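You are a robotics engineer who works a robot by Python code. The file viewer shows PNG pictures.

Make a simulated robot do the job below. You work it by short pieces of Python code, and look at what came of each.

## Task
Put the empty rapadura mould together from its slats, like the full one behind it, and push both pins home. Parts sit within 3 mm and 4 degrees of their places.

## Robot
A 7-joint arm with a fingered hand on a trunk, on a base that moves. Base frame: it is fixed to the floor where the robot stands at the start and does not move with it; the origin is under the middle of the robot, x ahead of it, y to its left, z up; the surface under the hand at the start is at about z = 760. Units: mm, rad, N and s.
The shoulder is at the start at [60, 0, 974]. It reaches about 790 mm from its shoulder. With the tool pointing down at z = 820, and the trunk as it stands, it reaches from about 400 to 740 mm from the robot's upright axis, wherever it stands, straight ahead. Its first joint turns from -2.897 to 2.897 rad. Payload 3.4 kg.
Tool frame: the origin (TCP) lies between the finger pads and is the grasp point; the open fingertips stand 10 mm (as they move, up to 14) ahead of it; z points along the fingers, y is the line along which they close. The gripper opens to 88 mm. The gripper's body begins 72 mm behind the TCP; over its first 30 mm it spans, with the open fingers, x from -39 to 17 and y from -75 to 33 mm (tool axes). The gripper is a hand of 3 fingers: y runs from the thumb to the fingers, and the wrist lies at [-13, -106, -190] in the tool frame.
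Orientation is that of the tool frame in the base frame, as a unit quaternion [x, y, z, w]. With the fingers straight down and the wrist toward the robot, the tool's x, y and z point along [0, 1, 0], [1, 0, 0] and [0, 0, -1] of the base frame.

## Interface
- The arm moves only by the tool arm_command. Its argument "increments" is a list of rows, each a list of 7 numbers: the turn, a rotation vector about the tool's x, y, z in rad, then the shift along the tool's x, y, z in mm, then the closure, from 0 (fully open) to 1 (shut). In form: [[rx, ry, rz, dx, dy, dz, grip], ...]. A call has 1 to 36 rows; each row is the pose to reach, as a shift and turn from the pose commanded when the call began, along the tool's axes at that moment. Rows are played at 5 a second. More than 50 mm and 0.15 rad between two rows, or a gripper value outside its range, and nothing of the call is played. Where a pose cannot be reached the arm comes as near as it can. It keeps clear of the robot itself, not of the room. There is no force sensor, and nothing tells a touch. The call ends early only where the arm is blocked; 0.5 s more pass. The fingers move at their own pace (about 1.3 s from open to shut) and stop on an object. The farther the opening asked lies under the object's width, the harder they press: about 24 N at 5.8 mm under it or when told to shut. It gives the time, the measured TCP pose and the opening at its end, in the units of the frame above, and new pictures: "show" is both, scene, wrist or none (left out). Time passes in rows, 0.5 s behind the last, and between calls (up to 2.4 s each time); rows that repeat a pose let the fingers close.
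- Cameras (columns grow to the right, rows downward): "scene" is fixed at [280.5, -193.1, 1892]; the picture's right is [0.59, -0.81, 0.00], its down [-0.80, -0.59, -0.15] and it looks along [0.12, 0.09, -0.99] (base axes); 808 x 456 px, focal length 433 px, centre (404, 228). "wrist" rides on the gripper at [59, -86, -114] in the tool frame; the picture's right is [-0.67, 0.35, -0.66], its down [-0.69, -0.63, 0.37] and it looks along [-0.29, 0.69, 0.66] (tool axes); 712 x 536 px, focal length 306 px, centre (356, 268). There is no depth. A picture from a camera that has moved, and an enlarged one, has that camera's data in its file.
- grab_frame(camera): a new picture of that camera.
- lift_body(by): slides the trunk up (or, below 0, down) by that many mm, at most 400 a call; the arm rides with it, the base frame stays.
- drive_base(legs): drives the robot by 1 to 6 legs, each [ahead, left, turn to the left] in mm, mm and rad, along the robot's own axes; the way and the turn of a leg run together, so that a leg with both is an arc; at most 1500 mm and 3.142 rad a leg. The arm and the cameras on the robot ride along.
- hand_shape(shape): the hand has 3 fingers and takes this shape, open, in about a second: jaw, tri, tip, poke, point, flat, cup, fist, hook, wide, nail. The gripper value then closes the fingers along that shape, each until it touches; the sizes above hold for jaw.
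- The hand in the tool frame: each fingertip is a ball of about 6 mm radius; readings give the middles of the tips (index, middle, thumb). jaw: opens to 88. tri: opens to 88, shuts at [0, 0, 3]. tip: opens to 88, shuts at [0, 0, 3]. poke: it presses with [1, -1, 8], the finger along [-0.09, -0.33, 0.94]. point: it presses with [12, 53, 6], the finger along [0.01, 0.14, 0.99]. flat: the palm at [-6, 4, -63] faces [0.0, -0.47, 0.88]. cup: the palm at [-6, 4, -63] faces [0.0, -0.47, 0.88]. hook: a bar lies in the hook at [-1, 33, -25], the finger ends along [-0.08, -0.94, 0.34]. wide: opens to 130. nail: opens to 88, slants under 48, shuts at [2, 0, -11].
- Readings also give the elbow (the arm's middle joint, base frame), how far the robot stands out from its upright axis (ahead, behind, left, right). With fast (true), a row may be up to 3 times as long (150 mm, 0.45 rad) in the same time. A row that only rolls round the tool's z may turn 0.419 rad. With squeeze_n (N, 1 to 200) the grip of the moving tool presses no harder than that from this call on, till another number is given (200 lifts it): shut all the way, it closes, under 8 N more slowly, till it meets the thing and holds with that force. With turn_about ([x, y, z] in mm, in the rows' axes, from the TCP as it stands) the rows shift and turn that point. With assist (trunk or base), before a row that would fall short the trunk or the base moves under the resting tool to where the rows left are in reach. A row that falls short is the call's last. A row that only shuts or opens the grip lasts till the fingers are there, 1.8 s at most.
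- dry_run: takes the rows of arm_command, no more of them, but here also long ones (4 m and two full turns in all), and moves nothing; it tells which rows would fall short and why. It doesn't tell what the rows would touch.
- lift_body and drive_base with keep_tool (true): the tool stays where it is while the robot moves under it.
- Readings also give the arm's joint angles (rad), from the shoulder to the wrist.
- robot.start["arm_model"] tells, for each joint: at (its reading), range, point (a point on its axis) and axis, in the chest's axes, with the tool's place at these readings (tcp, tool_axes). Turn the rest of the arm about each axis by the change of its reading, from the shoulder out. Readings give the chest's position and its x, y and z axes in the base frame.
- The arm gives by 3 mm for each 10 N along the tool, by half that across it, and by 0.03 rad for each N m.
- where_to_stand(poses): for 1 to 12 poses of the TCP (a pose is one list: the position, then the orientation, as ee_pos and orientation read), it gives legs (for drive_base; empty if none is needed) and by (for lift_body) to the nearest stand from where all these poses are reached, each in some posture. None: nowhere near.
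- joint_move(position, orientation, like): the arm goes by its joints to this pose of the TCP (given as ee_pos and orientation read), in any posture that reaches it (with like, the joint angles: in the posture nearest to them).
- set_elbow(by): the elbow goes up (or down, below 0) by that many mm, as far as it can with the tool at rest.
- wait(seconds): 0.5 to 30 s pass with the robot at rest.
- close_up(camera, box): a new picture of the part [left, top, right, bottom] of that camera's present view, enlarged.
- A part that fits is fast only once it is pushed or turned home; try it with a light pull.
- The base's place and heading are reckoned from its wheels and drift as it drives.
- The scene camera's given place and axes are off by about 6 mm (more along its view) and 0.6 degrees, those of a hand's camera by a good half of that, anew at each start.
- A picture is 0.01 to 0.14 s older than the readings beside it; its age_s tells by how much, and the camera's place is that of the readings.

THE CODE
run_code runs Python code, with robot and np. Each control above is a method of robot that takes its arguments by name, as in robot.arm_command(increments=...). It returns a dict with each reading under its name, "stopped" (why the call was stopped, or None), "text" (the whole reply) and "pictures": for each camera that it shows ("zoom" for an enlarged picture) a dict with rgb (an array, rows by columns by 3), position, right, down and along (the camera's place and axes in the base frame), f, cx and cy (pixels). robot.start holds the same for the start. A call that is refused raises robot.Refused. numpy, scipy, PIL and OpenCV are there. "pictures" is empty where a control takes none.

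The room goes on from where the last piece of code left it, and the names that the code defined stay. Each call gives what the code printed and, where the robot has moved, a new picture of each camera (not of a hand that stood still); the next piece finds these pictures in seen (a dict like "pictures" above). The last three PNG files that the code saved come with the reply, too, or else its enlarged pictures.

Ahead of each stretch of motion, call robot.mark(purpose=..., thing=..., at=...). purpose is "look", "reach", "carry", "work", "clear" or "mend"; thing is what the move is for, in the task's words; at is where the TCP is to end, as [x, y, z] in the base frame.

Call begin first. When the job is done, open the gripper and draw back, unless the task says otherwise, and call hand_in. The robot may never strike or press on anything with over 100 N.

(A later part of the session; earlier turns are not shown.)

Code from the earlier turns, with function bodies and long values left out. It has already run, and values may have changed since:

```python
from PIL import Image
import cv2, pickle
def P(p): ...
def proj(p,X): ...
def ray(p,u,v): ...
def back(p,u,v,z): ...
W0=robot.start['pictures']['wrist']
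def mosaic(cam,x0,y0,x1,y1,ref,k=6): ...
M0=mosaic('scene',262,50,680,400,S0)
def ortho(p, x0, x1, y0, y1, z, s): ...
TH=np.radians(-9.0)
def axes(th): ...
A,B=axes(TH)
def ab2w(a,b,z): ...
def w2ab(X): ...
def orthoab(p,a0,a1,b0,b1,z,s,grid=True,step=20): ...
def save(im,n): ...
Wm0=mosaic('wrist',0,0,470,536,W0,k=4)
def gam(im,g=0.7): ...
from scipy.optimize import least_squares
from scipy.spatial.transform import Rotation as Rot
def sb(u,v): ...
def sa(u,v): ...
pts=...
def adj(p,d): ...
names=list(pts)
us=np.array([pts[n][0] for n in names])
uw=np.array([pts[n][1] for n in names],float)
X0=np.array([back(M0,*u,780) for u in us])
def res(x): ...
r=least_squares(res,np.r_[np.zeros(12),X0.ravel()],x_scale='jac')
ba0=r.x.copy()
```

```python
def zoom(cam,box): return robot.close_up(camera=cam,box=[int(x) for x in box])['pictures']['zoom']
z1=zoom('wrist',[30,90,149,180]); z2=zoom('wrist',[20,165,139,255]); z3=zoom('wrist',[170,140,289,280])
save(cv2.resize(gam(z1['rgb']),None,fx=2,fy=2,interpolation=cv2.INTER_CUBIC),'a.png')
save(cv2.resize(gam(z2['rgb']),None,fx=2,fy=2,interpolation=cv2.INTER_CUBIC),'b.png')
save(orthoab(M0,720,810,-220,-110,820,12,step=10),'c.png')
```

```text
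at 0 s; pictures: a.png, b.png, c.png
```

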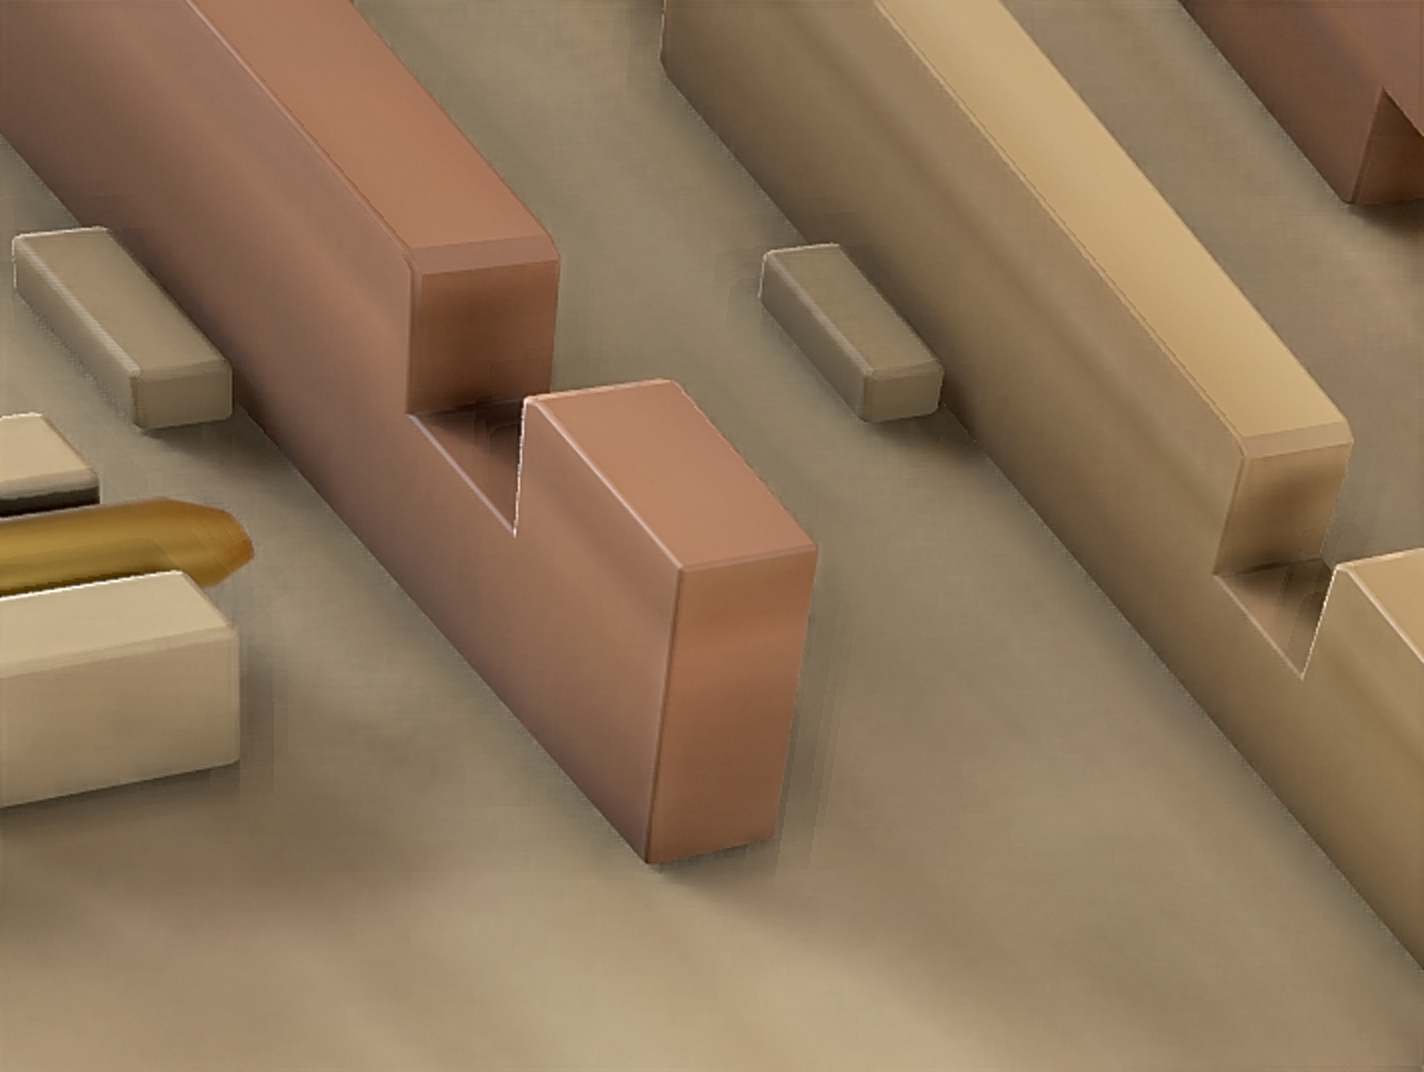

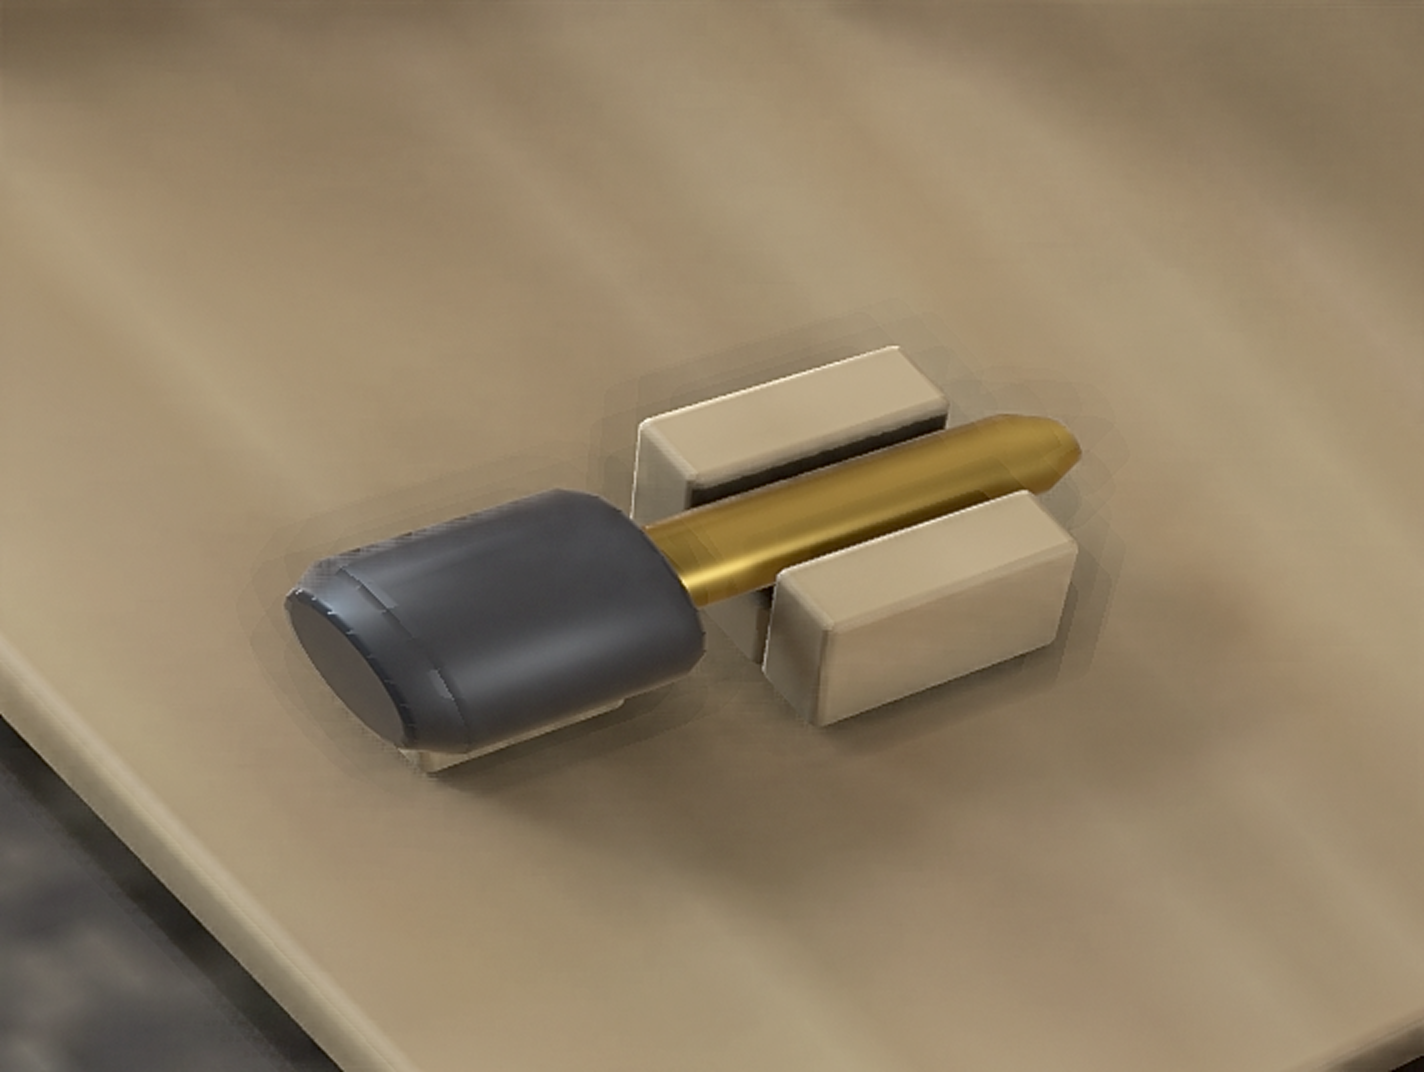

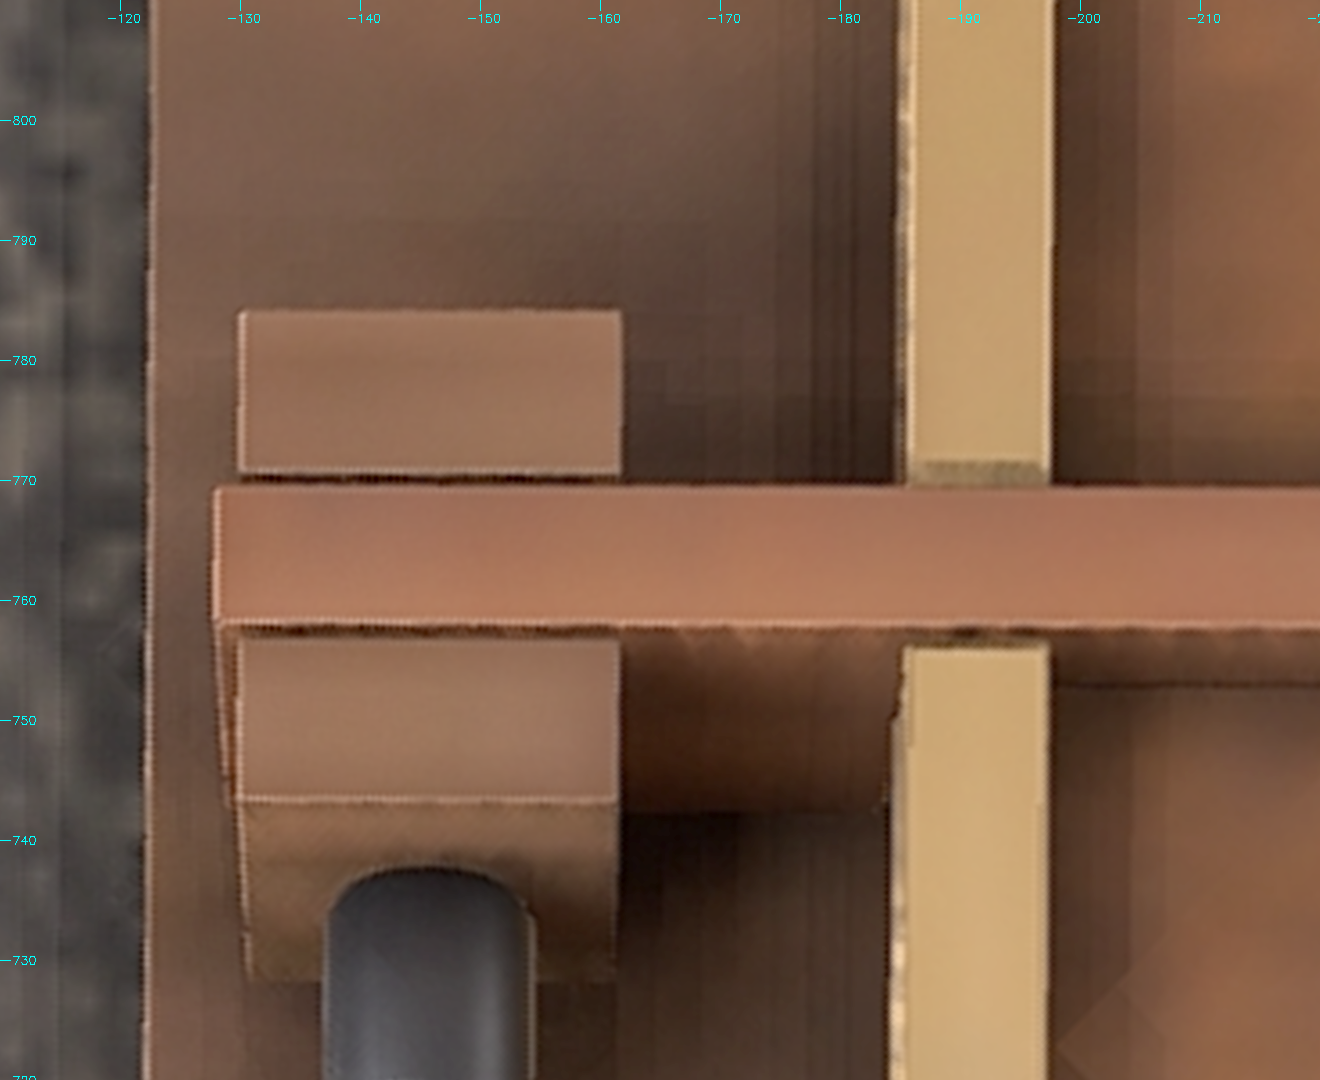

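```python
from scipy.ndimage import map_coordinates, gaussian_filter1d
D=dict(Lb=403.,Wb=246.,ga=90.5,gw=12.4,gl=316.,gd=8.,cb=177.5,cl=31.5,ct=13.3,cg=13.7,chh=40.,hz=20.,hr=4.,
       T=11.6,rL=314.,rH=43.,p=66.,nw=12.6,rD=17.,cL=221.,cH=35.,cDb=17.,cDt=17.,bL=390.,bH=35.,bD=17.,bhz=18.,ch=1.2,tL=466.,tW=353.)
def pose(v):  # x,y,z,rx,ry,yaw
    R=Rot.from_euler('z',v[5]).as_matrix()@Rot.from_rotvec([v[3],v[4],0]).as_matrix()
    return R,np.array(v[:3],float)
def circ(c,r,n=10):
    t=np.linspace(0,2*np.pi,n+1); r=r/np.cos(np.pi/n)**0.67
    Pp=np.stack([np.full(n+1,c[0]),c[1]+r*np.cos(t),c[2]+r*np.sin(t)],-1); return [(Pp[i],Pp[i+1]) for i in range(n)]
def slat(L,H,T,top,bot,nw,Dt,Db,ch):
    pr=[(-L/2,0)]
    for y in bot: pr+=[(y-nw/2,0),(y-nw/2,Db),(y+nw/2,Db),(y+nw/2,0)]
    pr+=[(L/2,0),(L/2,H)]
    for y in top[::-1]: pr+=[(y+nw/2+ch,H),(y+nw/2,H-ch),(y+nw/2,H-Dt),(y-nw/2,H-Dt),(y-nw/2,H-ch),(y-nw/2-ch,H)]
    pr+=[(-L/2,H)]
    segs=[]
    for i,(y,z) in enumerate(pr):
        y2,z2=pr[(i+1)%len(pr)]
        for s in(-1,1): segs.append(((s*T/2,y,z),(s*T/2,y2,z2)))
        segs.append(((-T/2,y,z),(T/2,y,z)))
    cuts=sorted([(y,0,H-Dt) for y in top]+[(y,Db,H) for y in bot]); boxes=[]; y0=-L/2
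    for y,z0,z1 in cuts:
        boxes+=[((-T/2,y0,0),(T/2,y-nw/2,H)),((-T/2,y-nw/2-.6,z0),(T/2,y+nw/2+.6,z1))]; y0=y+nw/2
    boxes.append(((-T/2,y0,0),(T/2,L/2,H)))
    return segs,boxes
def boxedges(lo,hi):
    s=[]
    for ax in range(3):
        o=[i for i in range(3) if i!=ax]
        for i in(lo,hi):
            for j in(lo,hi):
                p0=np.zeros(3);p0[o[0]]=i[o[0]];p0[o[1]]=j[o[1]];p1=p0.copy();p0[ax]=lo[ax];p1[ax]=hi[ax];s.append((p0,p1))
    return s
def rect(x0,x1,y0,y1,z): return [((x0,y0,z),(x1,y0,z)),((x1,y0,z),(x1,y1,z)),((x1,y1,z),(x0,y1,z)),((x0,y1,z),(x0,y0,z))]
def geom(kind,D):
    ks=[k*D['p'] for k in range(-2,3)]
    if kind=='rail': s,b=slat(D['rL'],D['rH'],D['T'],ks,[],D['nw'],D['rD'],0,D['ch'])
    elif kind=='cross': s,b=slat(D['cL'],D['cH'],D['T'],[0],[-D['ga'],D['ga']],D['nw'],D['cDt'],D['cDb'],D['ch'])
    elif kind=='bar':
        s,b=slat(D['bL'],D['bH'],D['T'],[],ks,D['nw'],0,D['bD'],0)
        for y in(-1,1): s+=circ((-D['T']/2,y*D['cb'],D['bhz']),D['hr'])
    elif kind=='base':
        s=rect(-D['Wb']/2,D['Wb']/2,-D['Lb']/2,D['Lb']/2,0); b=[((-D['Wb']/2,-D['Lb']/2,-20),(D['Wb']/2,D['Lb']/2,0))]
        for x in(-1,1):
            s+=rect(x*D['ga']-D['gw']/2,x*D['ga']+D['gw']/2,-D['gl']/2,D['gl']/2,0)
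            for y in(-1,1):
                xs=sorted([x*D['cg']/2,x*(D['cg']/2+D['ct'])])
                lo=(xs[0],y*D['cb']-D['cl']/2,0);hi=(xs[1],y*D['cb']+D['cl']/2,D['chh'])
                s+=boxedges(lo,hi); b.append((lo,hi))
                if x<0: s+=circ((xs[0],y*D['cb'],D['hz']),D['hr'])
    elif kind=='tray':
        s=rect(-D['tW']/2,D['tW']/2,-D['tL']/2,D['tL']/2,0); b=[]
    return np.array(s,float),np.array(b,float).reshape(-1,2,3)
def visible(C,X,objs,D):
    vis=np.ones(len(X),bool)
    for n,(kind,v) in objs.items():
        R,t=pose(v); _,bx=geom(kind,D)
        if not len(bx): continue
        c=(C-t)@R; x=(X-t)@R; d=c-x; d[np.abs(d)<1e-9]=1e-9
        for lo,hi in bx:
            t0=(lo+0.15-x)/d; t1=(hi-0.15-x)/d
            tn=np.minimum(t0,t1).max(1); tf=np.maximum(t0,t1).min(1)
            vis&=~((tf>np.maximum(tn,0))&(tn<1))
    return vis
def samples(cam,objs,D,use,step=8):
    out=[]
    for n in use:
        kind,v=objs[n]; R,t=pose(v); s,_=geom(kind,D)
        for i,(p0,p1) in enumerate(s):
            L=np.linalg.norm(p1-p0)
            if L<2.0: continue
            m=max(1,int(L/step)); e=min(1.2/L,0.15)
            for j in range(m): out.append((n,i,e+(1-2*e)*j/m,e+(1-2*e)*(j+1)/m,p0,p1,R,t))
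    X0=np.array([o[6]@(o[4]+(o[5]-o[4])*o[2])+o[7] for o in out]); X1=np.array([o[6]@(o[4]+(o[5]-o[4])*o[3])+o[7] for o in out])
    ok=visible(cam['position'],X0,objs,D)&visible(cam['position'],X1,objs,D)&((X0-cam['position'])@cam['along']>20)&((X1-cam['position'])@cam['along']>20)
    return [o[:4] for o,k in zip(out,ok) if k],X0[ok],X1[ok]
def draw(cam,objs,D,use=None,g=0.7):
    im=gam(cam['rgb'],g).copy(); S,X0,X1=samples(cam,objs,D,use or list(objs),step=4)
    for a,b in zip(proj(cam,X0),proj(cam,X1)):
        if np.abs(np.r_[a,b]).max()<1e4: cv2.line(im,tuple(((a-PXO)*16).astype(int)),tuple(((b-PXO)*16).astype(int)),(0,255,0),1,cv2.LINE_AA,4)
    return im
PXO=0.5
def find_edges(cam,objs,D,use,rng,mask=None,step=8,thr=2.0):
    S,X0,X1=samples(cam,objs,D,use,step)
    u0=proj(cam,X0);u1=proj(cam,X1); H,W=cam['rgb'].shape[:2]
    if 'fl' not in cam: cam['fl']=255*(cam['rgb'].astype(np.float32)/255)**0.6
    res=[]; offs=np.arange(-rng-3,rng+3.01,0.5)
    for s,a,b in zip(S,u0,u1):
        L=np.linalg.norm(b-a)
        if L<3 or min(a.min(),b.min())<rng+8 or max(a[0],b[0])>W-rng-8 or max(a[1],b[1])>H-rng-8: continue
        if mask is not None and (mask[int(a[1]),int(a[0])] or mask[int(b[1]),int(b[0])]): continue
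        t=(b-a)/L; nrm=np.array([-t[1],t[0]]); al=np.linspace(0,L,int(min(L,24))+1)
        G=(a+al[:,None,None]*t+offs[None,:,None]*nrm-PXO).astype(np.float32)
        pr=cv2.remap(cam['fl'],G[...,0],G[...,1],cv2.INTER_LINEAR).mean(0)
        g=np.linalg.norm(gaussian_filter1d(pr,2.0,axis=0,order=1),axis=1)*2
        sc=g*np.exp(-0.5*(offs/(rng*0.8))**2); sc[:6]=0; sc[-6:]=0
        pk=np.r_[False,(g[1:-1]>=g[:-2])&(g[1:-1]>=g[2:]),False]; sc[~pk]=0
        k=np.argmax(sc)
        if sc[k]<=0 or g[k]<thr: continue
        o=offs[k]+0.5*0.5*(g[k-1]-g[k+1])/(g[k-1]-2*g[k]+g[k+1]-1e-9)
        res.append((s[0],s[1],(s[2]+s[3])/2,(a+b)/2+o*nrm,nrm,min(1,g[k]/10)**0.5))
    E={}
    for n in use:
        rr=[r for r in res if r[0]==n]
        if rr: E[n]=[np.array([r[i] for r in rr]) for i in range(1,6)]
    return E
def edge_res(cam,objs,D,E,G=None):
    out=[]
    for n,(i,t,uv,nr,w) in E.items():
        kind,v=objs[n]; R,tt=pose(v); s=G[kind] if G else geom(kind,D)[0]
        X=(s[i,0]+(s[i,1]-s[i,0])*t[:,None])@R.T+tt
        out.append(((proj(cam,X)-uv)*nr).sum(1)*w)
    return np.concatenate(out) if out else np.zeros(0)
sc=adj(M0,ba0[:6]); wc=adj(Wm0,ba0[6:12])
yaw=np.radians(-9.85)
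def init(u,v,z): return back(sc,*sa(u,v),z)
objs={}
c=ab2w(461,-315.6,787.7); objs['base']=('base',np.r_[c,0,0,yaw])
zt=778.
for n,k,uv,H in [('railN','rail',((106,868),(1079,875)),43),('railF','rail',((382,160),(1360,164)),43),('bar','bar',((121,517),(1321,524)),35),
   ('s2L','cross',((14,341),(698,344)),35),('s2R','cross',((742,344),(1430,347)),35),('s4L','cross',((13,693),(697,697)),35),('s4R','cross',((741,698),(1427,701)),35),('s6','cross',((12,1046),(696,1050)),35)]:
    c=(init(*uv[0],zt+H)+init(*uv[1],zt+H))/2; c[2]=zt; objs[n]=(k,np.r_[c,0,0,yaw])
    print(n,w2ab(c).round(1),np.linalg.norm(init(*uv[0],zt+H)-init(*uv[1],zt+H)).round(1))
save(draw(sc,objs,D)[:1400,:1500],'a.png'); save(draw(wc,objs,D)[:1400,:1400],'b.png')
```

```text
railN [412.  196.7 778. ] 313.3
railF [639.2 105.1 778. ] 314.5
bar [526.1 156.6 778. ] 389.0
s2L [584.7 274.4 778. ] 221.9
s2R [581.7  37.8 778. ] 222.8
s4L [470.6 275.7 778. ] 221.9
s4R [467.2  39.4 778. ] 222.2
s6 [356.2 277.1 778. ] 222.0
at 0 s; pictures: a.png, b.png
```

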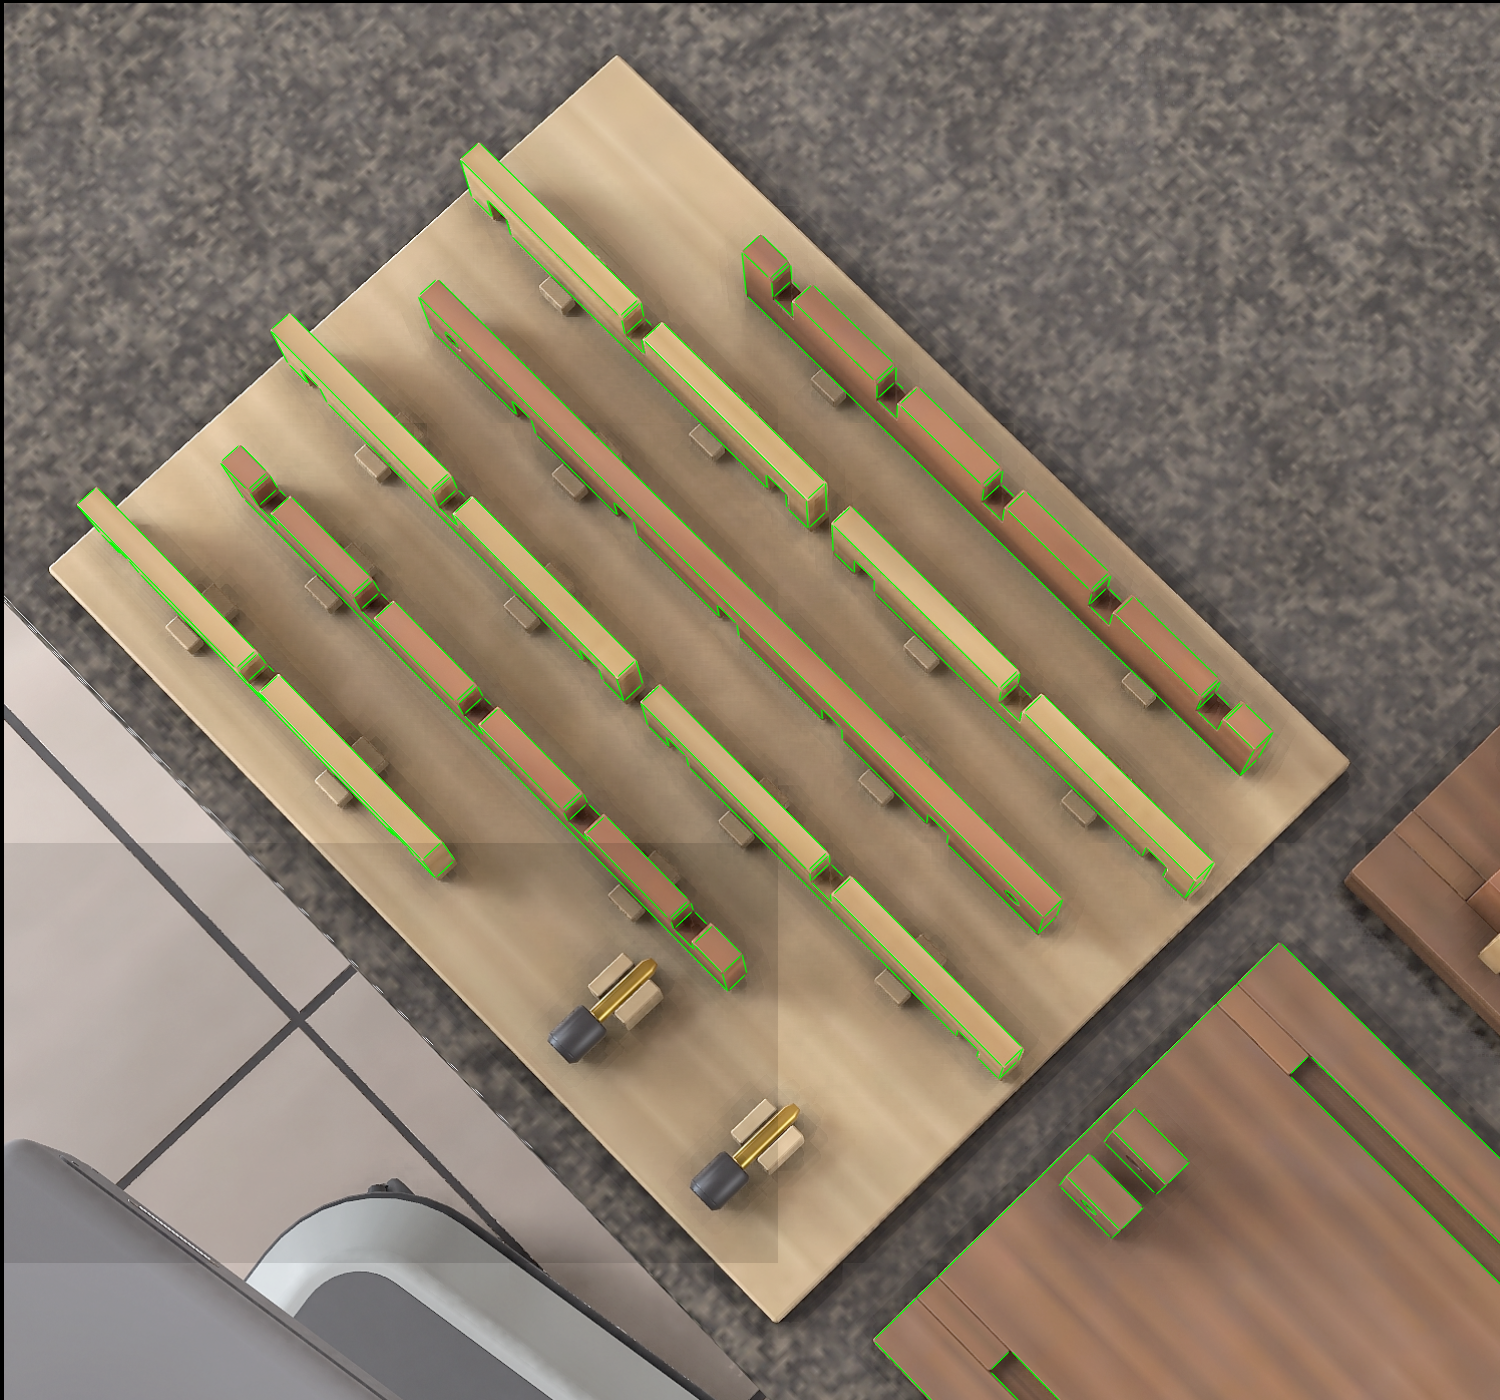

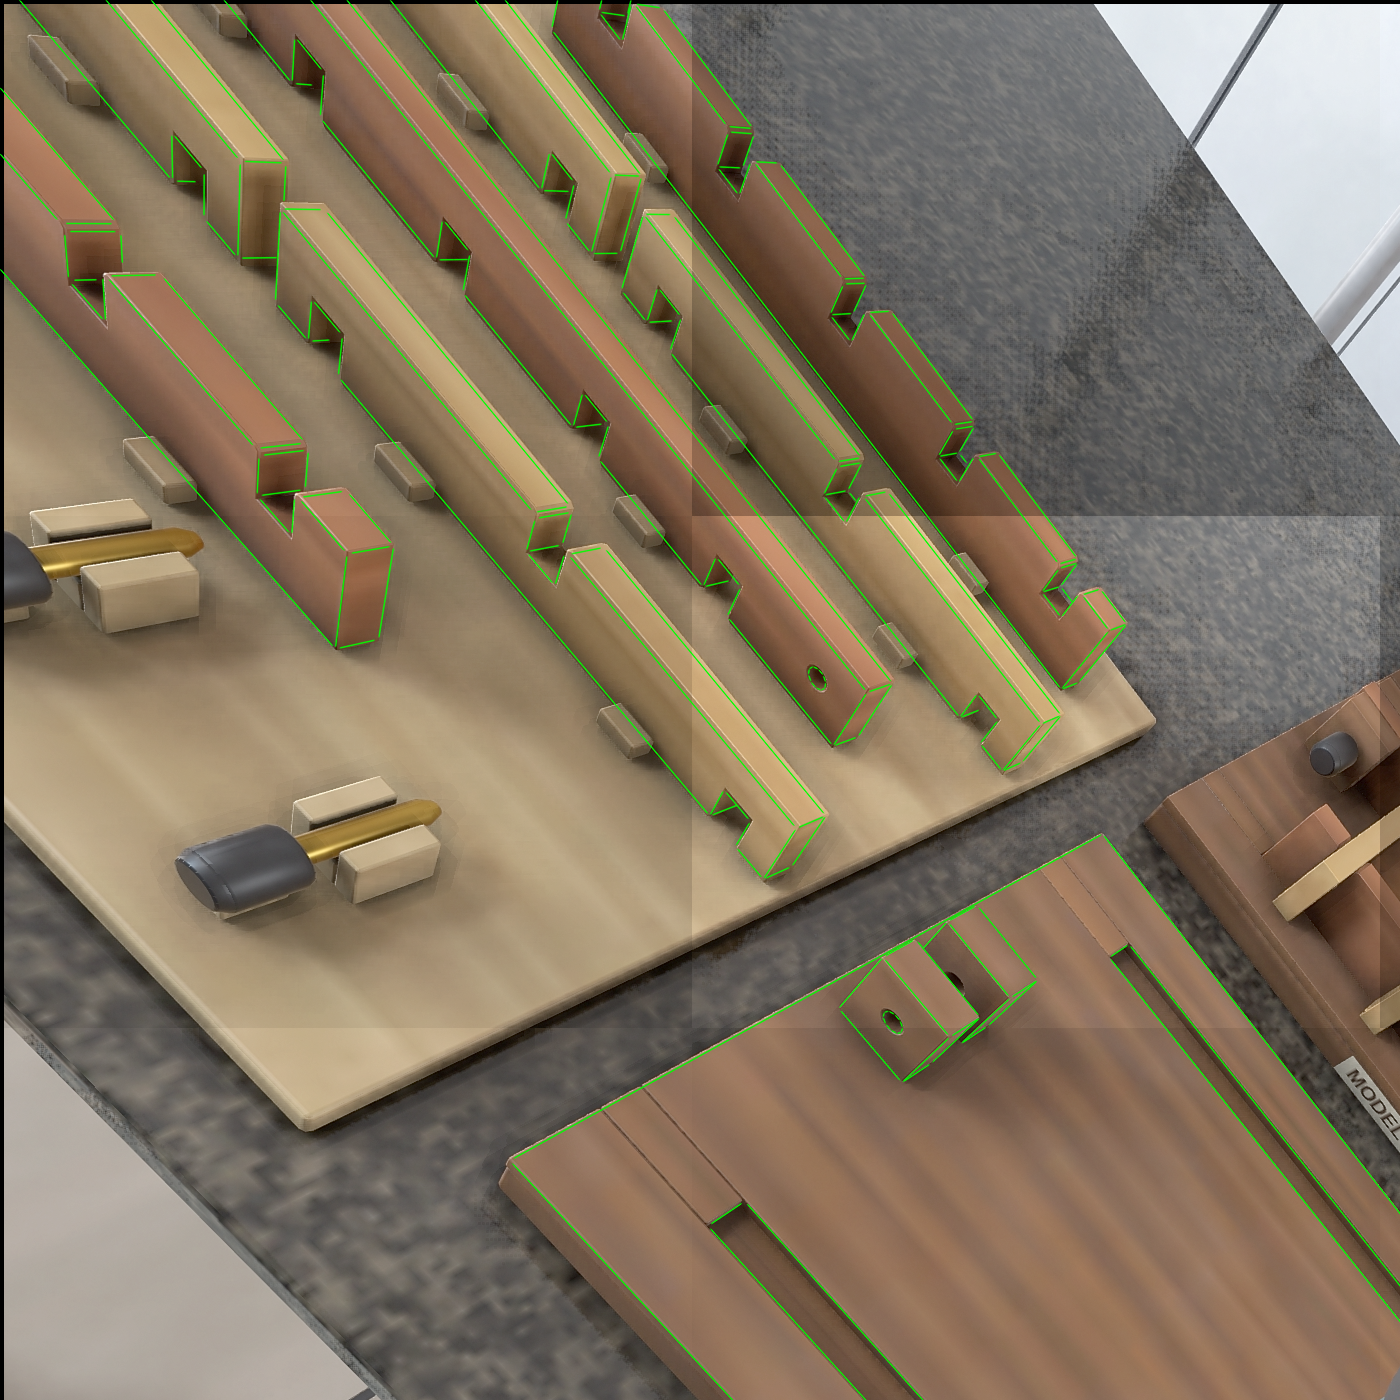

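```python
import time, copy
def tool_of(r): return Rot.from_quat(r['orientation']).as_matrix(), np.array(r['ee_pos'],float)
CAM_T=np.array([59.,-86,-114])
R0,t0=tool_of(robot.start)
Rc0=np.stack([W0['right'],W0['down'],W0['along']],1)
print('cam in tool',(W0['position']-t0)@R0, (R0.T@Rc0).round(4))
RCT=R0.T@Rc0; U,_,Vt=np.linalg.svd(RCT); RCT=U@Vt; PCT=(W0['position']-t0)@R0
def ortho3(R): U,_,Vt=np.linalg.svd(R); return U@Vt
def camtool(cam): # tool pose implied by a wrist picture's nominal camera
    Rc=ortho3(np.stack([cam['right'],cam['down'],cam['along']],1)); Rt=Rc@RCT.T; return Rt,cam['position']-Rt@PCT
def wadj(cam,dm,dv):
    Rt,tt=camtool(cam)
    Rv=Rot.from_rotvec(dv[3:]).as_matrix(); Rt2=Rv@Rt; tt2=tt+dv[:3]
    Rc=Rt2@Rot.from_rotvec(dm[3:]).as_matrix()@RCT
    q=dict(cam); q['position']=tt2+Rt2@(PCT+dm[:3]); q['right'],q['down'],q['along']=Rc.T
    return q
def sadj(cam,d):
    Rc=Rot.from_rotvec(d[3:]).as_matrix()@ortho3(np.stack([cam['right'],cam['down'],cam['along']],1))
    q=dict(cam); q['position']=cam['position']+d[:3]; q['right'],q['down'],q['along']=Rc.T
    return q
def handmask(cam,dil=9):
    im=cv2.GaussianBlur(cam['rgb'],(0,0),1.5).astype(int); r,g,b=im[...,0],im[...,1],im[...,2]
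    m=((b-r>8)|((r-b<0.06*r)&(r>95))).astype(np.uint8)
    m=cv2.morphologyEx(m,cv2.MORPH_OPEN,np.ones((7,7),np.uint8))
    return cv2.dilate(m,np.ones((2*dil+1,2*dil+1),np.uint8))>0
PAR={'sc':ba0[:6].copy(),'wm':np.r_[R0.T@ba0[6:9],R0.T@ba0[9:12]]}
KIND={}
for n,(k,v) in objs.items(): PAR[n]=v.copy(); KIND[n]=k
PRI={'sc':(np.zeros(6),np.r_[4,4,8,.007,.007,.007]),'wm':(np.zeros(6),np.r_[2.5,2.5,2.5,.004,.004,.004])}
VIEWS={}
def addview(name,cam,typ,objmap,use=None,sig=(0.25,0.0008)):
    cam['fl']=255*(cam['rgb'].astype(np.float32)/255)**0.6
    VIEWS[name]=dict(cam=cam,typ=typ,objs=list(objmap),use=list(use or objmap),mask=handmask(cam))
    if typ=='w': PAR['v_'+name]=np.zeros(6); PRI['v_'+name]=(np.zeros(6),np.r_[[sig[0]]*3,[sig[1]]*3])
def vcam(name,Pm=None):
    Pm=Pm or PAR; V=VIEWS[name]
    return sadj(V['cam'],Pm['sc']) if V['typ']=='s' else wadj(V['cam'],Pm['wm'],Pm['v_'+name])
def vobjs(name,Pm=None):
    Pm=Pm or PAR; return {n:(KIND[n],Pm[n]) for n in VIEWS[name]['objs']}
def detect(name,rng):
    V=VIEWS[name]; V['E']=find_edges(vcam(name),vobjs(name),D,V['use'],rng,V['mask'])
def fit(views,free,dims=(),rngs=(6,4,3),extra=None,verbose=True,redetect=None,pxs=1.0):
    # free: dict name -> indices
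    global D
    keys=[(n,i) for n,ix in free.items() for i in ix]
    for rng in rngs:
        for v in (views if redetect is None else redetect): detect(v,rng)
        G0={k:geom(k,D)[0] for k in set(KIND.values())}; cache={}
        def unpack(x):
            Pm=dict(PAR)
            for n in free: Pm[n]=PAR[n].copy()
            for (n,i),val in zip(keys,x): Pm[n][i]=val
            Dd=dict(D); Dd.update(zip(dims,x[len(keys):])); return Pm,Dd
        def f(x):
            Pm,Dd=unpack(x); key=tuple(x[len(keys):])
            if not dims: G=G0
            else:
                if key not in cache:
                    if len(cache)>100: cache.clear()
                    cache[key]={k:geom(k,Dd)[0] for k in G0}
                G=cache[key]
            e=np.concatenate([edge_res(vcam(v,Pm),vobjs(v,Pm),Dd,VIEWS[v]['E'],G) for v in views])/pxs
            c=max(1.0,rng/4); e=np.sign(e)*c*np.sqrt(np.log1p((e/c)**2)); f.n=len(e)
            pr=[(Pm[n]-PRI[n][0])/PRI[n][1] for n in free if n in PRI]
            pr.append((x[len(keys):]-np.array([D[d] for d in dims]))/3)
            if extra: pr.append(extra(Pm))
            return np.concatenate([e]+pr)
        x0=np.array([PAR[n][i] for n,i in keys]+[D[d] for d in dims])
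        r=least_squares(f,x0,x_scale='jac',max_nfev=15)
        Pm,Dd=unpack(r.x); PAR.update(Pm); D=Dd
    try: sd=np.sqrt(np.diag(np.linalg.inv(r.jac.T@r.jac)))
    except Exception: sd=np.zeros(len(r.x))
    fit.sd={n:np.array([s for (m,i),s in zip(keys,sd) if m==n]) for n in free}
    if verbose: print('n',f.n,'rms',np.sqrt(np.mean(r.fun[:f.n]**2)).round(2),'med',np.median(np.abs(r.fun[:f.n])).round(2))
    return r
tray_parts=['railN','railF','bar','s2L','s2R','s4L','s4R','s6']
addview('s0',M0,'s',list(objs)); addview('w0',Wm0,'w',list(objs))
def samez(Pm): z=np.array([Pm[n][2] for n in tray_parts]); return (z-z.mean())/0.02
ALL6=range(6); FLAT=[0,1,2,5]
t=time.time()
dims=['Lb','Wb','ga','gw','gl','cb','cl','ct','cg','chh','hz','hr','T','rL','rH','p','nw','rD','cL','cH','cDb','cDt','bL','bH','bD','bhz']
free={'sc':ALL6,'wm':ALL6,'base':FLAT}; free.update({n:FLAT for n in tray_parts})
fit(['s0','w0'],free,dims,extra=samez)
print(time.time()-t,{k:round(v,2) for k,v in D.items()})
np.set_printoptions(suppress=True,precision=4,linewidth=160)
for n in free: print(n,PAR[n].round(4), np.degrees(PAR[n][5]).round(2))
```

```text
cam in tool [  57.33850159  -86.66149841 -114.15875318] [[-0.6706 -0.6848 -0.2852]
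 [ 0.3461 -0.6289  0.6961]
 [-0.6561  0.3682  0.6588]]
n 2410 rms 0.41 med 0.18
6.627931594848633 {'Lb': np.float64(402.79), 'Wb': np.float64(245.31), 'ga': np.float64(90.39), 'gw': np.float64(12.96), 'gl': np.float64(315.15), 'gd': 8.0, 'cb': np.float64(176.85), 'cl': np.float64(31.39), 'ct': np.float64(13.46), 'cg': np.float64(13.4), 'chh': np.float64(39.26), 'hz': np.float64(20.21), 'hr': np.float64(4.5), 'T': np.float64(11.69), 'rL': np.float64(314.0), 'rH': np.float64(44.5), 'p': np.float64(65.8), 'nw': np.float64(12.97), 'rD': np.float64(18.97), 'cL': np.float64(221.75), 'cH': np.float64(38.51), 'cDb': np.float64(19.74), 'cDt': np.float64(19.73), 'bL': np.float64(388.96), 'bH': np.float64(38.41), 'bD': np.float64(19.72), 'bhz': np.float64(19.7), 'ch': 1.2, 'tL': 466.0, 'tW': 353.0}
sc [ 2.8583 -0.3107  1.0481  0.0101  0.0096 -0.0076] -0.44
wm [ 0.1204 -1.0962  0.097   0.0007 -0.0011 -0.0026] -0.15
base [ 402.9271 -380.4481  788.4468    0.        0.       -0.1717] -9.84
railN [435.2163 132.4821 777.2493   0.       0.      -0.172 ] -9.86
railF [644.6107   6.286  777.2484   0.       0.      -0.1718] -9.84
bar [540.7679  74.2015 777.25     0.       0.      -0.1719] -9.85
s2L [617.0647 180.6716 777.2482   0.       0.      -0.172 ] -9.85
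s2R [576.7402 -51.6883 777.249    0.       0.      -0.1721] -9.86
s4L [504.8465 200.2298 777.248    0.       0.      -0.172 ] -9.86
s4R [464.5124 -32.0624 777.2465   0.       0.      -0.1723] -9.87
s6 [392.5252 219.9179 777.2485   0.       0.      -0.1714] -9.82
at 0 s; pictures: none, as the robot has not moved
```

```python
from scipy.spatial.transform import Slerp
from scipy.ndimage import gaussian_filter1d as gf
print(Wm0['position'],W0['position'])
def Rdown(yaw): # tool y along heading yaw, z down
    y=np.array([np.cos(yaw),np.sin(yaw),0]); z=np.array([0,0,-1.]); return np.stack([np.cross(y,z),y,z],1)
CMD=[Rdown(0),np.array([275.7,-273.6,1062.0]),0.0]
def plan(wps,vmax=42,wmax=0.13,acc=14,vend=None,blend=18,start=None):
    """wps: list of (pos,R,grip[,vlimit]) -> list of (pos,R,grip) rows; corners rounded, eased ends"""
    st=start or CMD
    Ps=[st[1]]+[np.array(w[0],float) for w in wps]; Rs=[st[0]]+[w[1] for w in wps]; Gs=[st[2]]+[w[2] for w in wps]
    Vl=[w[3] if len(w)>3 else vmax for w in wps]
    rv=[Rot.from_matrix(R@Rs[0].T).as_rotvec() for R in Rs]
    Q=np.array([np.r_[p,r,g] for p,r,g in zip(Ps,rv,Gs)])
    def dist(d): return np.maximum(np.linalg.norm(d[...,:3],axis=-1),np.linalg.norm(d[...,3:6],axis=-1)*vmax/wmax)
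    L=np.maximum(dist(np.diff(Q,axis=0)),1e-3); s=np.r_[0,np.cumsum(L)]
    n=max(int(s[-1]*4),20); ss=np.linspace(0,s[-1],n+1)
    Qd=np.stack([np.interp(ss,s,Q[:,i]) for i in range(7)],1)
    for k in range(1,len(Q)-1):
        b=min(blend if np.isscalar(blend) else blend[k-1],L[k-1]*0.49,L[k]*0.49)
        if b<=0: continue
        m=(ss>s[k]-b)&(ss<s[k]+b); u=((ss[m]-s[k]+b)/(2*b))[:,None]
        q0=Q[k]+(Q[k-1]-Q[k])*b/L[k-1]; q1=Q[k]+(Q[k+1]-Q[k])*b/L[k]
        Qd[m]=(1-u)**2*q0+2*u*(1-u)*Q[k]+u**2*q1
    ds=np.maximum(dist(np.diff(Qd,axis=0)),1e-6)
    v=np.array(Vl,float)[np.clip(np.searchsorted(s,ss,side='right')-1,0,len(L)-1)]; v[0]=min(v[0],2); v[-1]=min(v[-1],1.5)
    for i in range(n): v[i+1]=min(v[i+1],np.sqrt(v[i]**2+2*acc*ds[i]))
    for i in range(n-1,-1,-1): v[i]=min(v[i],np.sqrt(v[i+1]**2+2*acc*ds[i]))
    t=np.r_[0,np.cumsum(ds/((v[1:]+v[:-1])/2))]; N=max(1,int(np.ceil(t[-1]-0.05)))
    tt=np.linspace(0,t[-1],N+1)[1:]
    Qr=np.stack([np.interp(tt,t,Qd[:,i]) for i in range(7)],1)
    return [(q[:3],Rot.from_rotvec(q[3:6]).as_matrix()@Rs[0],float(q[6])) for q in Qr]
def torows(path):
    R,t,_=CMD
    return [[float(x) for x in np.r_[Rot.from_matrix(R.T@Rq).as_rotvec(),R.T@(p-t),np.clip(g,0,1)]] for p,Rq,g in path]
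LOG=[]
def go(path,**kw):
    global last
    rows=torows(path); assert len(rows)<=36,len(rows)
    r=robot.arm_command(increments=rows,**kw); last=r
    CMD[:]=[path[-1][1],np.array(path[-1][0]),path[-1][2]]
    Rm,tm=tool_of(r); LOG.append((copy.deepcopy(CMD),{k:v for k,v in r.items() if k!='pictures'}))
    print('rows',len(rows),'stopped',r['stopped'],'t',r['clock'],'pos',tm,'meas-cmd',(tm-CMD[1]).round(2),'rot(mrad)',(Rot.from_matrix(Rm@CMD[0].T).as_rotvec()*1000).round(1),'w',r['grip_width'])
    print(' tips',r['fingertips'],'q',r['joint angles'],'chest',r['chest position'],'base',r['robot x, y, heading'])
    if r['stopped'] or 'short' in r['text']: print(r['text'])
    return r
def dry(path): r=robot.dry_run(increments=torows(path)); print(r['text']); return r
def onpart(n,x,y,z): R,t=pose(PAR[n]); return R@np.array([x,y,z],float)+t
YW=PAR['base'][5]; RA=Rdown(YW); RB=Rdown(YW-np.pi/2)
def pq(p,R): return [float(x) for x in np.r_[p,Rot.from_matrix(R).as_quat()]]
sc=vcam('s0')
pinpos=[back(sc,*sa(u,v),791) for u,v in((1005,1084),(1273,1086))]; print(pinpos)
print(robot.where_to_stand(poses=[pq(onpart('railF',0,25,33),RA),pq(onpart('railN',0,25,33),RA),pq(onpart('s6',0,-36,28),RA),pq(onpart('s2L',0,36,28),RA),pq(onpart('base',90,25,28),RA),pq(onpart('base',-90,25,28),RA),
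   pq(onpart('base',36,-132,28),RB),pq(onpart('base',-36,132,28),RB),pq(pinpos[0],RB),pq(pinpos[1],RB),pq(onpart('base',-70,177,22),RB),pq(onpart('base',-30,-177,22),RB)])['text'])
g=onpart('railF',0,25,33.5)
path=plan([(g+[0,0,75],RA,0.58)]); print(len(path)); dry(path+[(g,RA,0.58)])
```

```text
[ 189.2 -216.1 1176.2] [ 189.2 -216.1 1176.2]
[array([347.7989,  18.4715, 791.    ]), array([332.5744, -68.949 , 791.    ])]
legs: [[75.0, -75.0, 0.0]]
by: 100.0
15
every row is in reach
fingertips at the last pose, as now bent (base frame): [[698.0, 27.0, 810.0], [697.0, 13.0, 809.0], [600.0, 39.0, 811.0]]
at 0 s; pictures: scene, wrist
```

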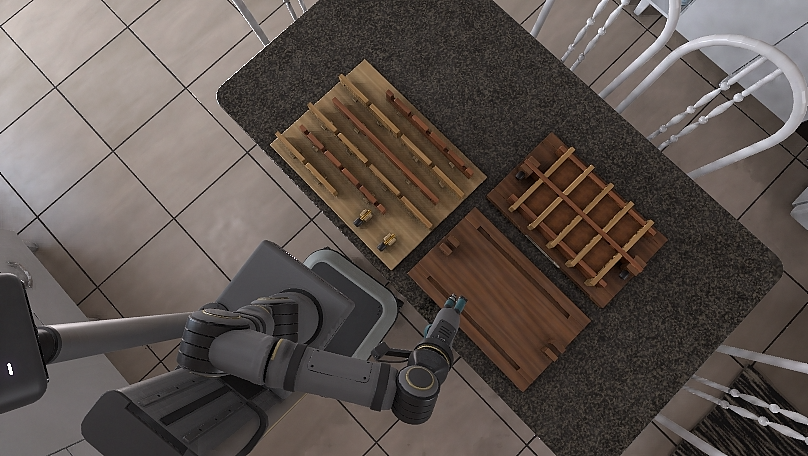

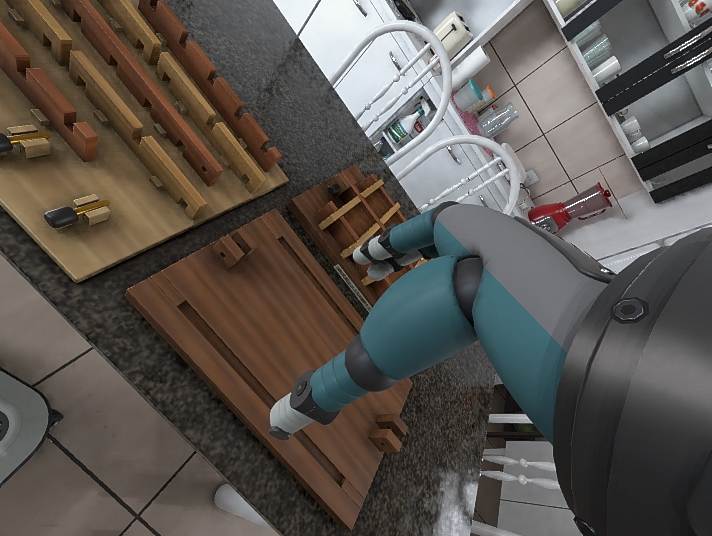

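```python
AM=robot.start['arm_model']; q0=np.array(AM['at']); QR=np.array(AM['range'])
def fk(q,chest=np.array([0.1,1.3,974.5])):
    R=np.eye(3); t=np.zeros(3); P_=[]
    for i in range(7):
        p=np.array(AM['point'][i]); Ri=Rot.from_rotvec(np.array(AM['axis'][i])*(q[i]-q0[i])).as_matrix()
        P_.append(R@p+t+chest)
        t=t+R@(p-Ri@p); R=R@Ri
    return R@ortho3(np.array(AM['tool_axes']).T),R@np.array(AM['tcp'])+t+chest,np.array(P_)
def ik(p,R,qi,chest=np.array([0.1,1.3,974.5]),w=0.5):
    def f(q):
        Rq,tq,_=fk(q,chest); return np.r_[tq-p,200*Rot.from_matrix(Rq@R.T).as_rotvec(),w*(q-qi)]
    r=least_squares(f,np.clip(qi,QR[:,0]+.01,QR[:,1]-.01),bounds=(QR[:,0],QR[:,1])); return r.x,np.linalg.norm(r.fun[:6])
RC=Rdown(YW+np.pi/2)
T=dict(railF=(onpart('railF',0,25,33),RA),railN=(onpart('railN',0,25,33),RA),s6=(onpart('s6',0,-36,28),RA),s2L=(onpart('s2L',0,36,28),RA),s4R=(onpart('s4R',0,36,28),RA),gF=(onpart('base',90,25,28),RA),gN=(onpart('base',-90,25,28),RA),
   xR=(onpart('base',36,-132,28),RB),xRn=(onpart('base',-36,-132,28),RB),xL=(onpart('base',-36,132,28),RB),p0=(pinpos[0],RB),p1=(pinpos[1],RB),hL=(onpart('base',-70,177,22),RB),hR=(onpart('base',-30,-177,22),RB),
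   p0c=(pinpos[0],RC),p1c=(pinpos[1],RC),hLc=(onpart('base',-70,177,22),RC),hRc=(onpart('base',-30,-177,22),RC))
for n,(p,R) in T.items():
    q,e=ik(p,R,q0)
    print(n,p.round(),robot.where_to_stand(poses=[pq(p,R)])['text'].replace('\n',' '),q.round(2),round(e,1),fk(q)[2][3].round())
print(QR.T)
```

```text
railF [649.  31. 810.] legs: [[75.0, 0.0, 0.0]] by: 0.0 [-0.46  0.84 -0.58  1.39  0.54  0.41 -0.08] 0.0 [ 260.   79. 1127.]
railN [439. 157. 810.] legs: [] by: 0.0 [-0.34  0.24  0.2   2.22 -1.27  0.47  1.81] 0.0 [ 148.   39. 1220.]
s6 [386. 184. 805.] legs: [] by: 0.0 [-0.3   0.19  0.42  2.34 -1.31  0.58  2.  ] 0.0 [ 132.   38. 1225.]
s2L [623. 216. 805.] legs: [[75.0, 0.0, 0.0]] by: 0.0 [-0.91  1.01 -0.79  1.23  0.4   0.56  0.48] 0.0 [ 224.  170. 1092.]
s4R [471.   3. 805.] legs: [] by: 0.0 [-0.67  0.27 -0.67  2.28  0.91  0.03 -0.67] 0.0 [ 149.   43. 1219.]
gF [ 496. -371.  816.] legs: [[75.0, 0.0, 0.0]] by: 0.0 [ 0.77  0.78 -0.11  1.32  0.8   0.65 -1.21] 0.0 [ 208. -146. 1135.]
gN [ 319. -340.  816.] legs: [] by: 0.0 [ 1.02  0.38 -0.15  1.99  1.07  0.67 -1.81] 0.0 [ 124. -110. 1204.]
xR [ 416. -517.  816.] legs: [[0.0, -150.0, 0.0]] by: 0.0 [ 0.49  1.21 -0.91  0.86  0.39  0.86  0.81] 0.0 [ 270. -140. 1048.]
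xRn [ 345. -504.  816.] legs: [[75.0, 0.0, 0.0]] by: 0.0 [ 0.34  1.06 -1.02  1.32  0.56  0.65  0.55] 0.0 [ 273. -106. 1086.]
xL [ 390. -244.  816.] legs: [] by: 0.0 [-0.72  1.1  -1.44  2.02  0.71  0.74  0.81] 0.0 [ 259.  130. 1089.]
p0 [348.  18. 791.] legs: [] by: 0.0 [-0.48  0.3  -0.08  2.22 -0.58  1.08  2.54] 0.0 [ 159.   49. 1213.]
p1 [333. -69. 791.] legs: [] by: 0.0 [-0.11  0.19  0.02  2.38 -0.78  0.96  2.46] 0.0 [ 144.   11. 1224.]
hL [ 364. -194.  810.] legs: [] by: 0.0 [-0.09  0.27 -0.39  2.2  -0.81  0.79  2.07] 0.0 [ 162.   -3. 1217.]
hR [ 343. -550.  810.] legs: [[0.0, -150.0, 0.0]] by: 0.0 [ 0.55  1.15 -0.92  1.04  0.5   0.72  0.59] 0.0 [ 256. -151. 1062.]
p0c [348.  18. 791.] legs: [] by: 0.0 [ 0.56  0.24  0.26  2.32  0.8   0.86 -2.32] 0.0 [ 146.  -42. 1220.]
p1c [333. -69. 791.] legs: [] by: 0.0 [ 0.73  0.31  0.16  2.22  0.65  1.01 -2.44] 0.0 [ 147.  -69. 1213.]
hLc [ 364. -194.  810.] legs: [] by: 0.0 [ 0.87  0.56  0.1   1.73  0.48  1.29 -2.42] 0.0 [ 171. -125. 1177.]
hRc [ 343. -550.  810.] legs: [[0.0, -300.0, 0.0]] by: 0.0 [ 1.19  1.37  0.07  0.24  0.3   1.72 -2.53] 96.8 [ 160. -241.  994.]
[[-2.8623 -1.4661 -2.5656  0.0349 -2.8623 -2.0071 -3.002 ]
 [ 2.8623  2.0595  2.5656  2.5656  2.8623  2.0071  3.002 ]]
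at 0 s; pictures: scene, wrist
```

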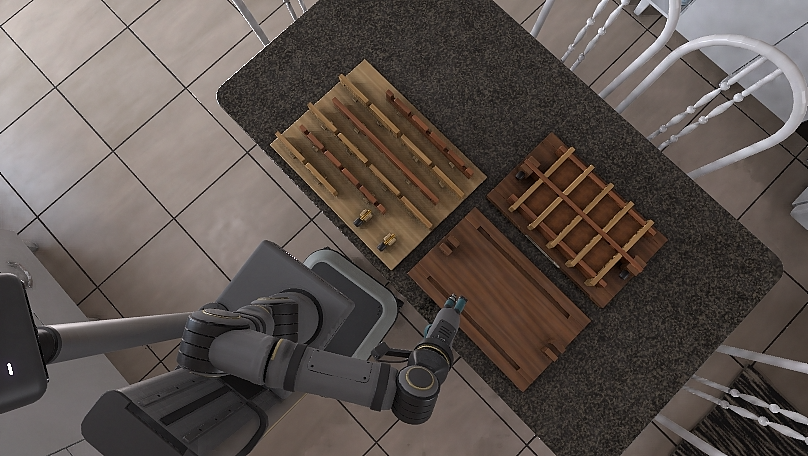

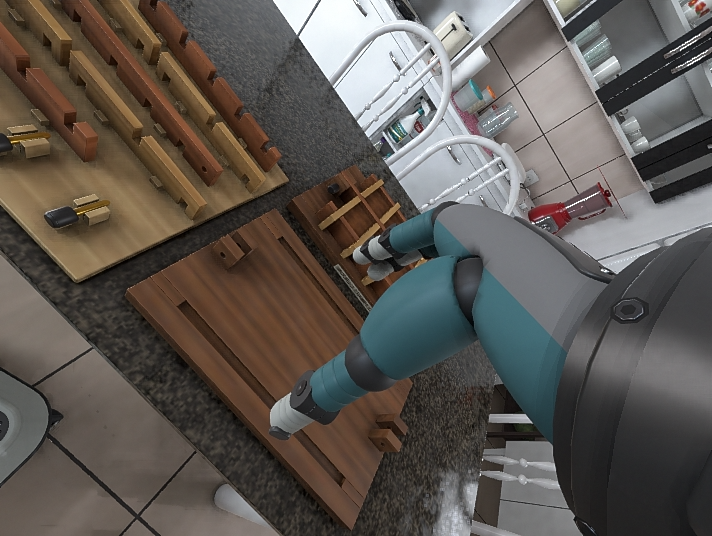

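```python
up=np.array([0,0,80.])
def seq(names):
    out=[]
    for n in names:
        p,R=T[n]; out+=[(p+up,R,0.6),(p,R,0.6),(p+up,R,0.6)]
    return out
for names in (['railF','gF','railN','gN'],['s2L','xR','s6','xRn'],['s4R','xL','p0','hR','p1','hL']):
    print(names); dry(seq(names))
```

```text
['railF', 'gF', 'railN', 'gN']
every row is in reach
fingertips at the last pose, as now bent (base frame): [[368.0, -345.0, 895.0], [366.0, -359.0, 894.0], [269.0, -333.0, 896.0]]
['s2L', 'xR', 's6', 'xRn']
every row is in reach
fingertips at the last pose, as now bent (base frame): [[342.0, -554.0, 895.0], [328.0, -553.0, 894.0], [354.0, -456.0, 896.0]]
['s4R', 'xL', 'p0', 'hR', 'p1', 'hL']
every row is in reach
fingertips at the last pose, as now bent (base frame): [[361.0, -244.0, 889.0], [347.0, -243.0, 888.0], [373.0, -146.0, 890.0]]
at 0 s; pictures: scene, wrist
```

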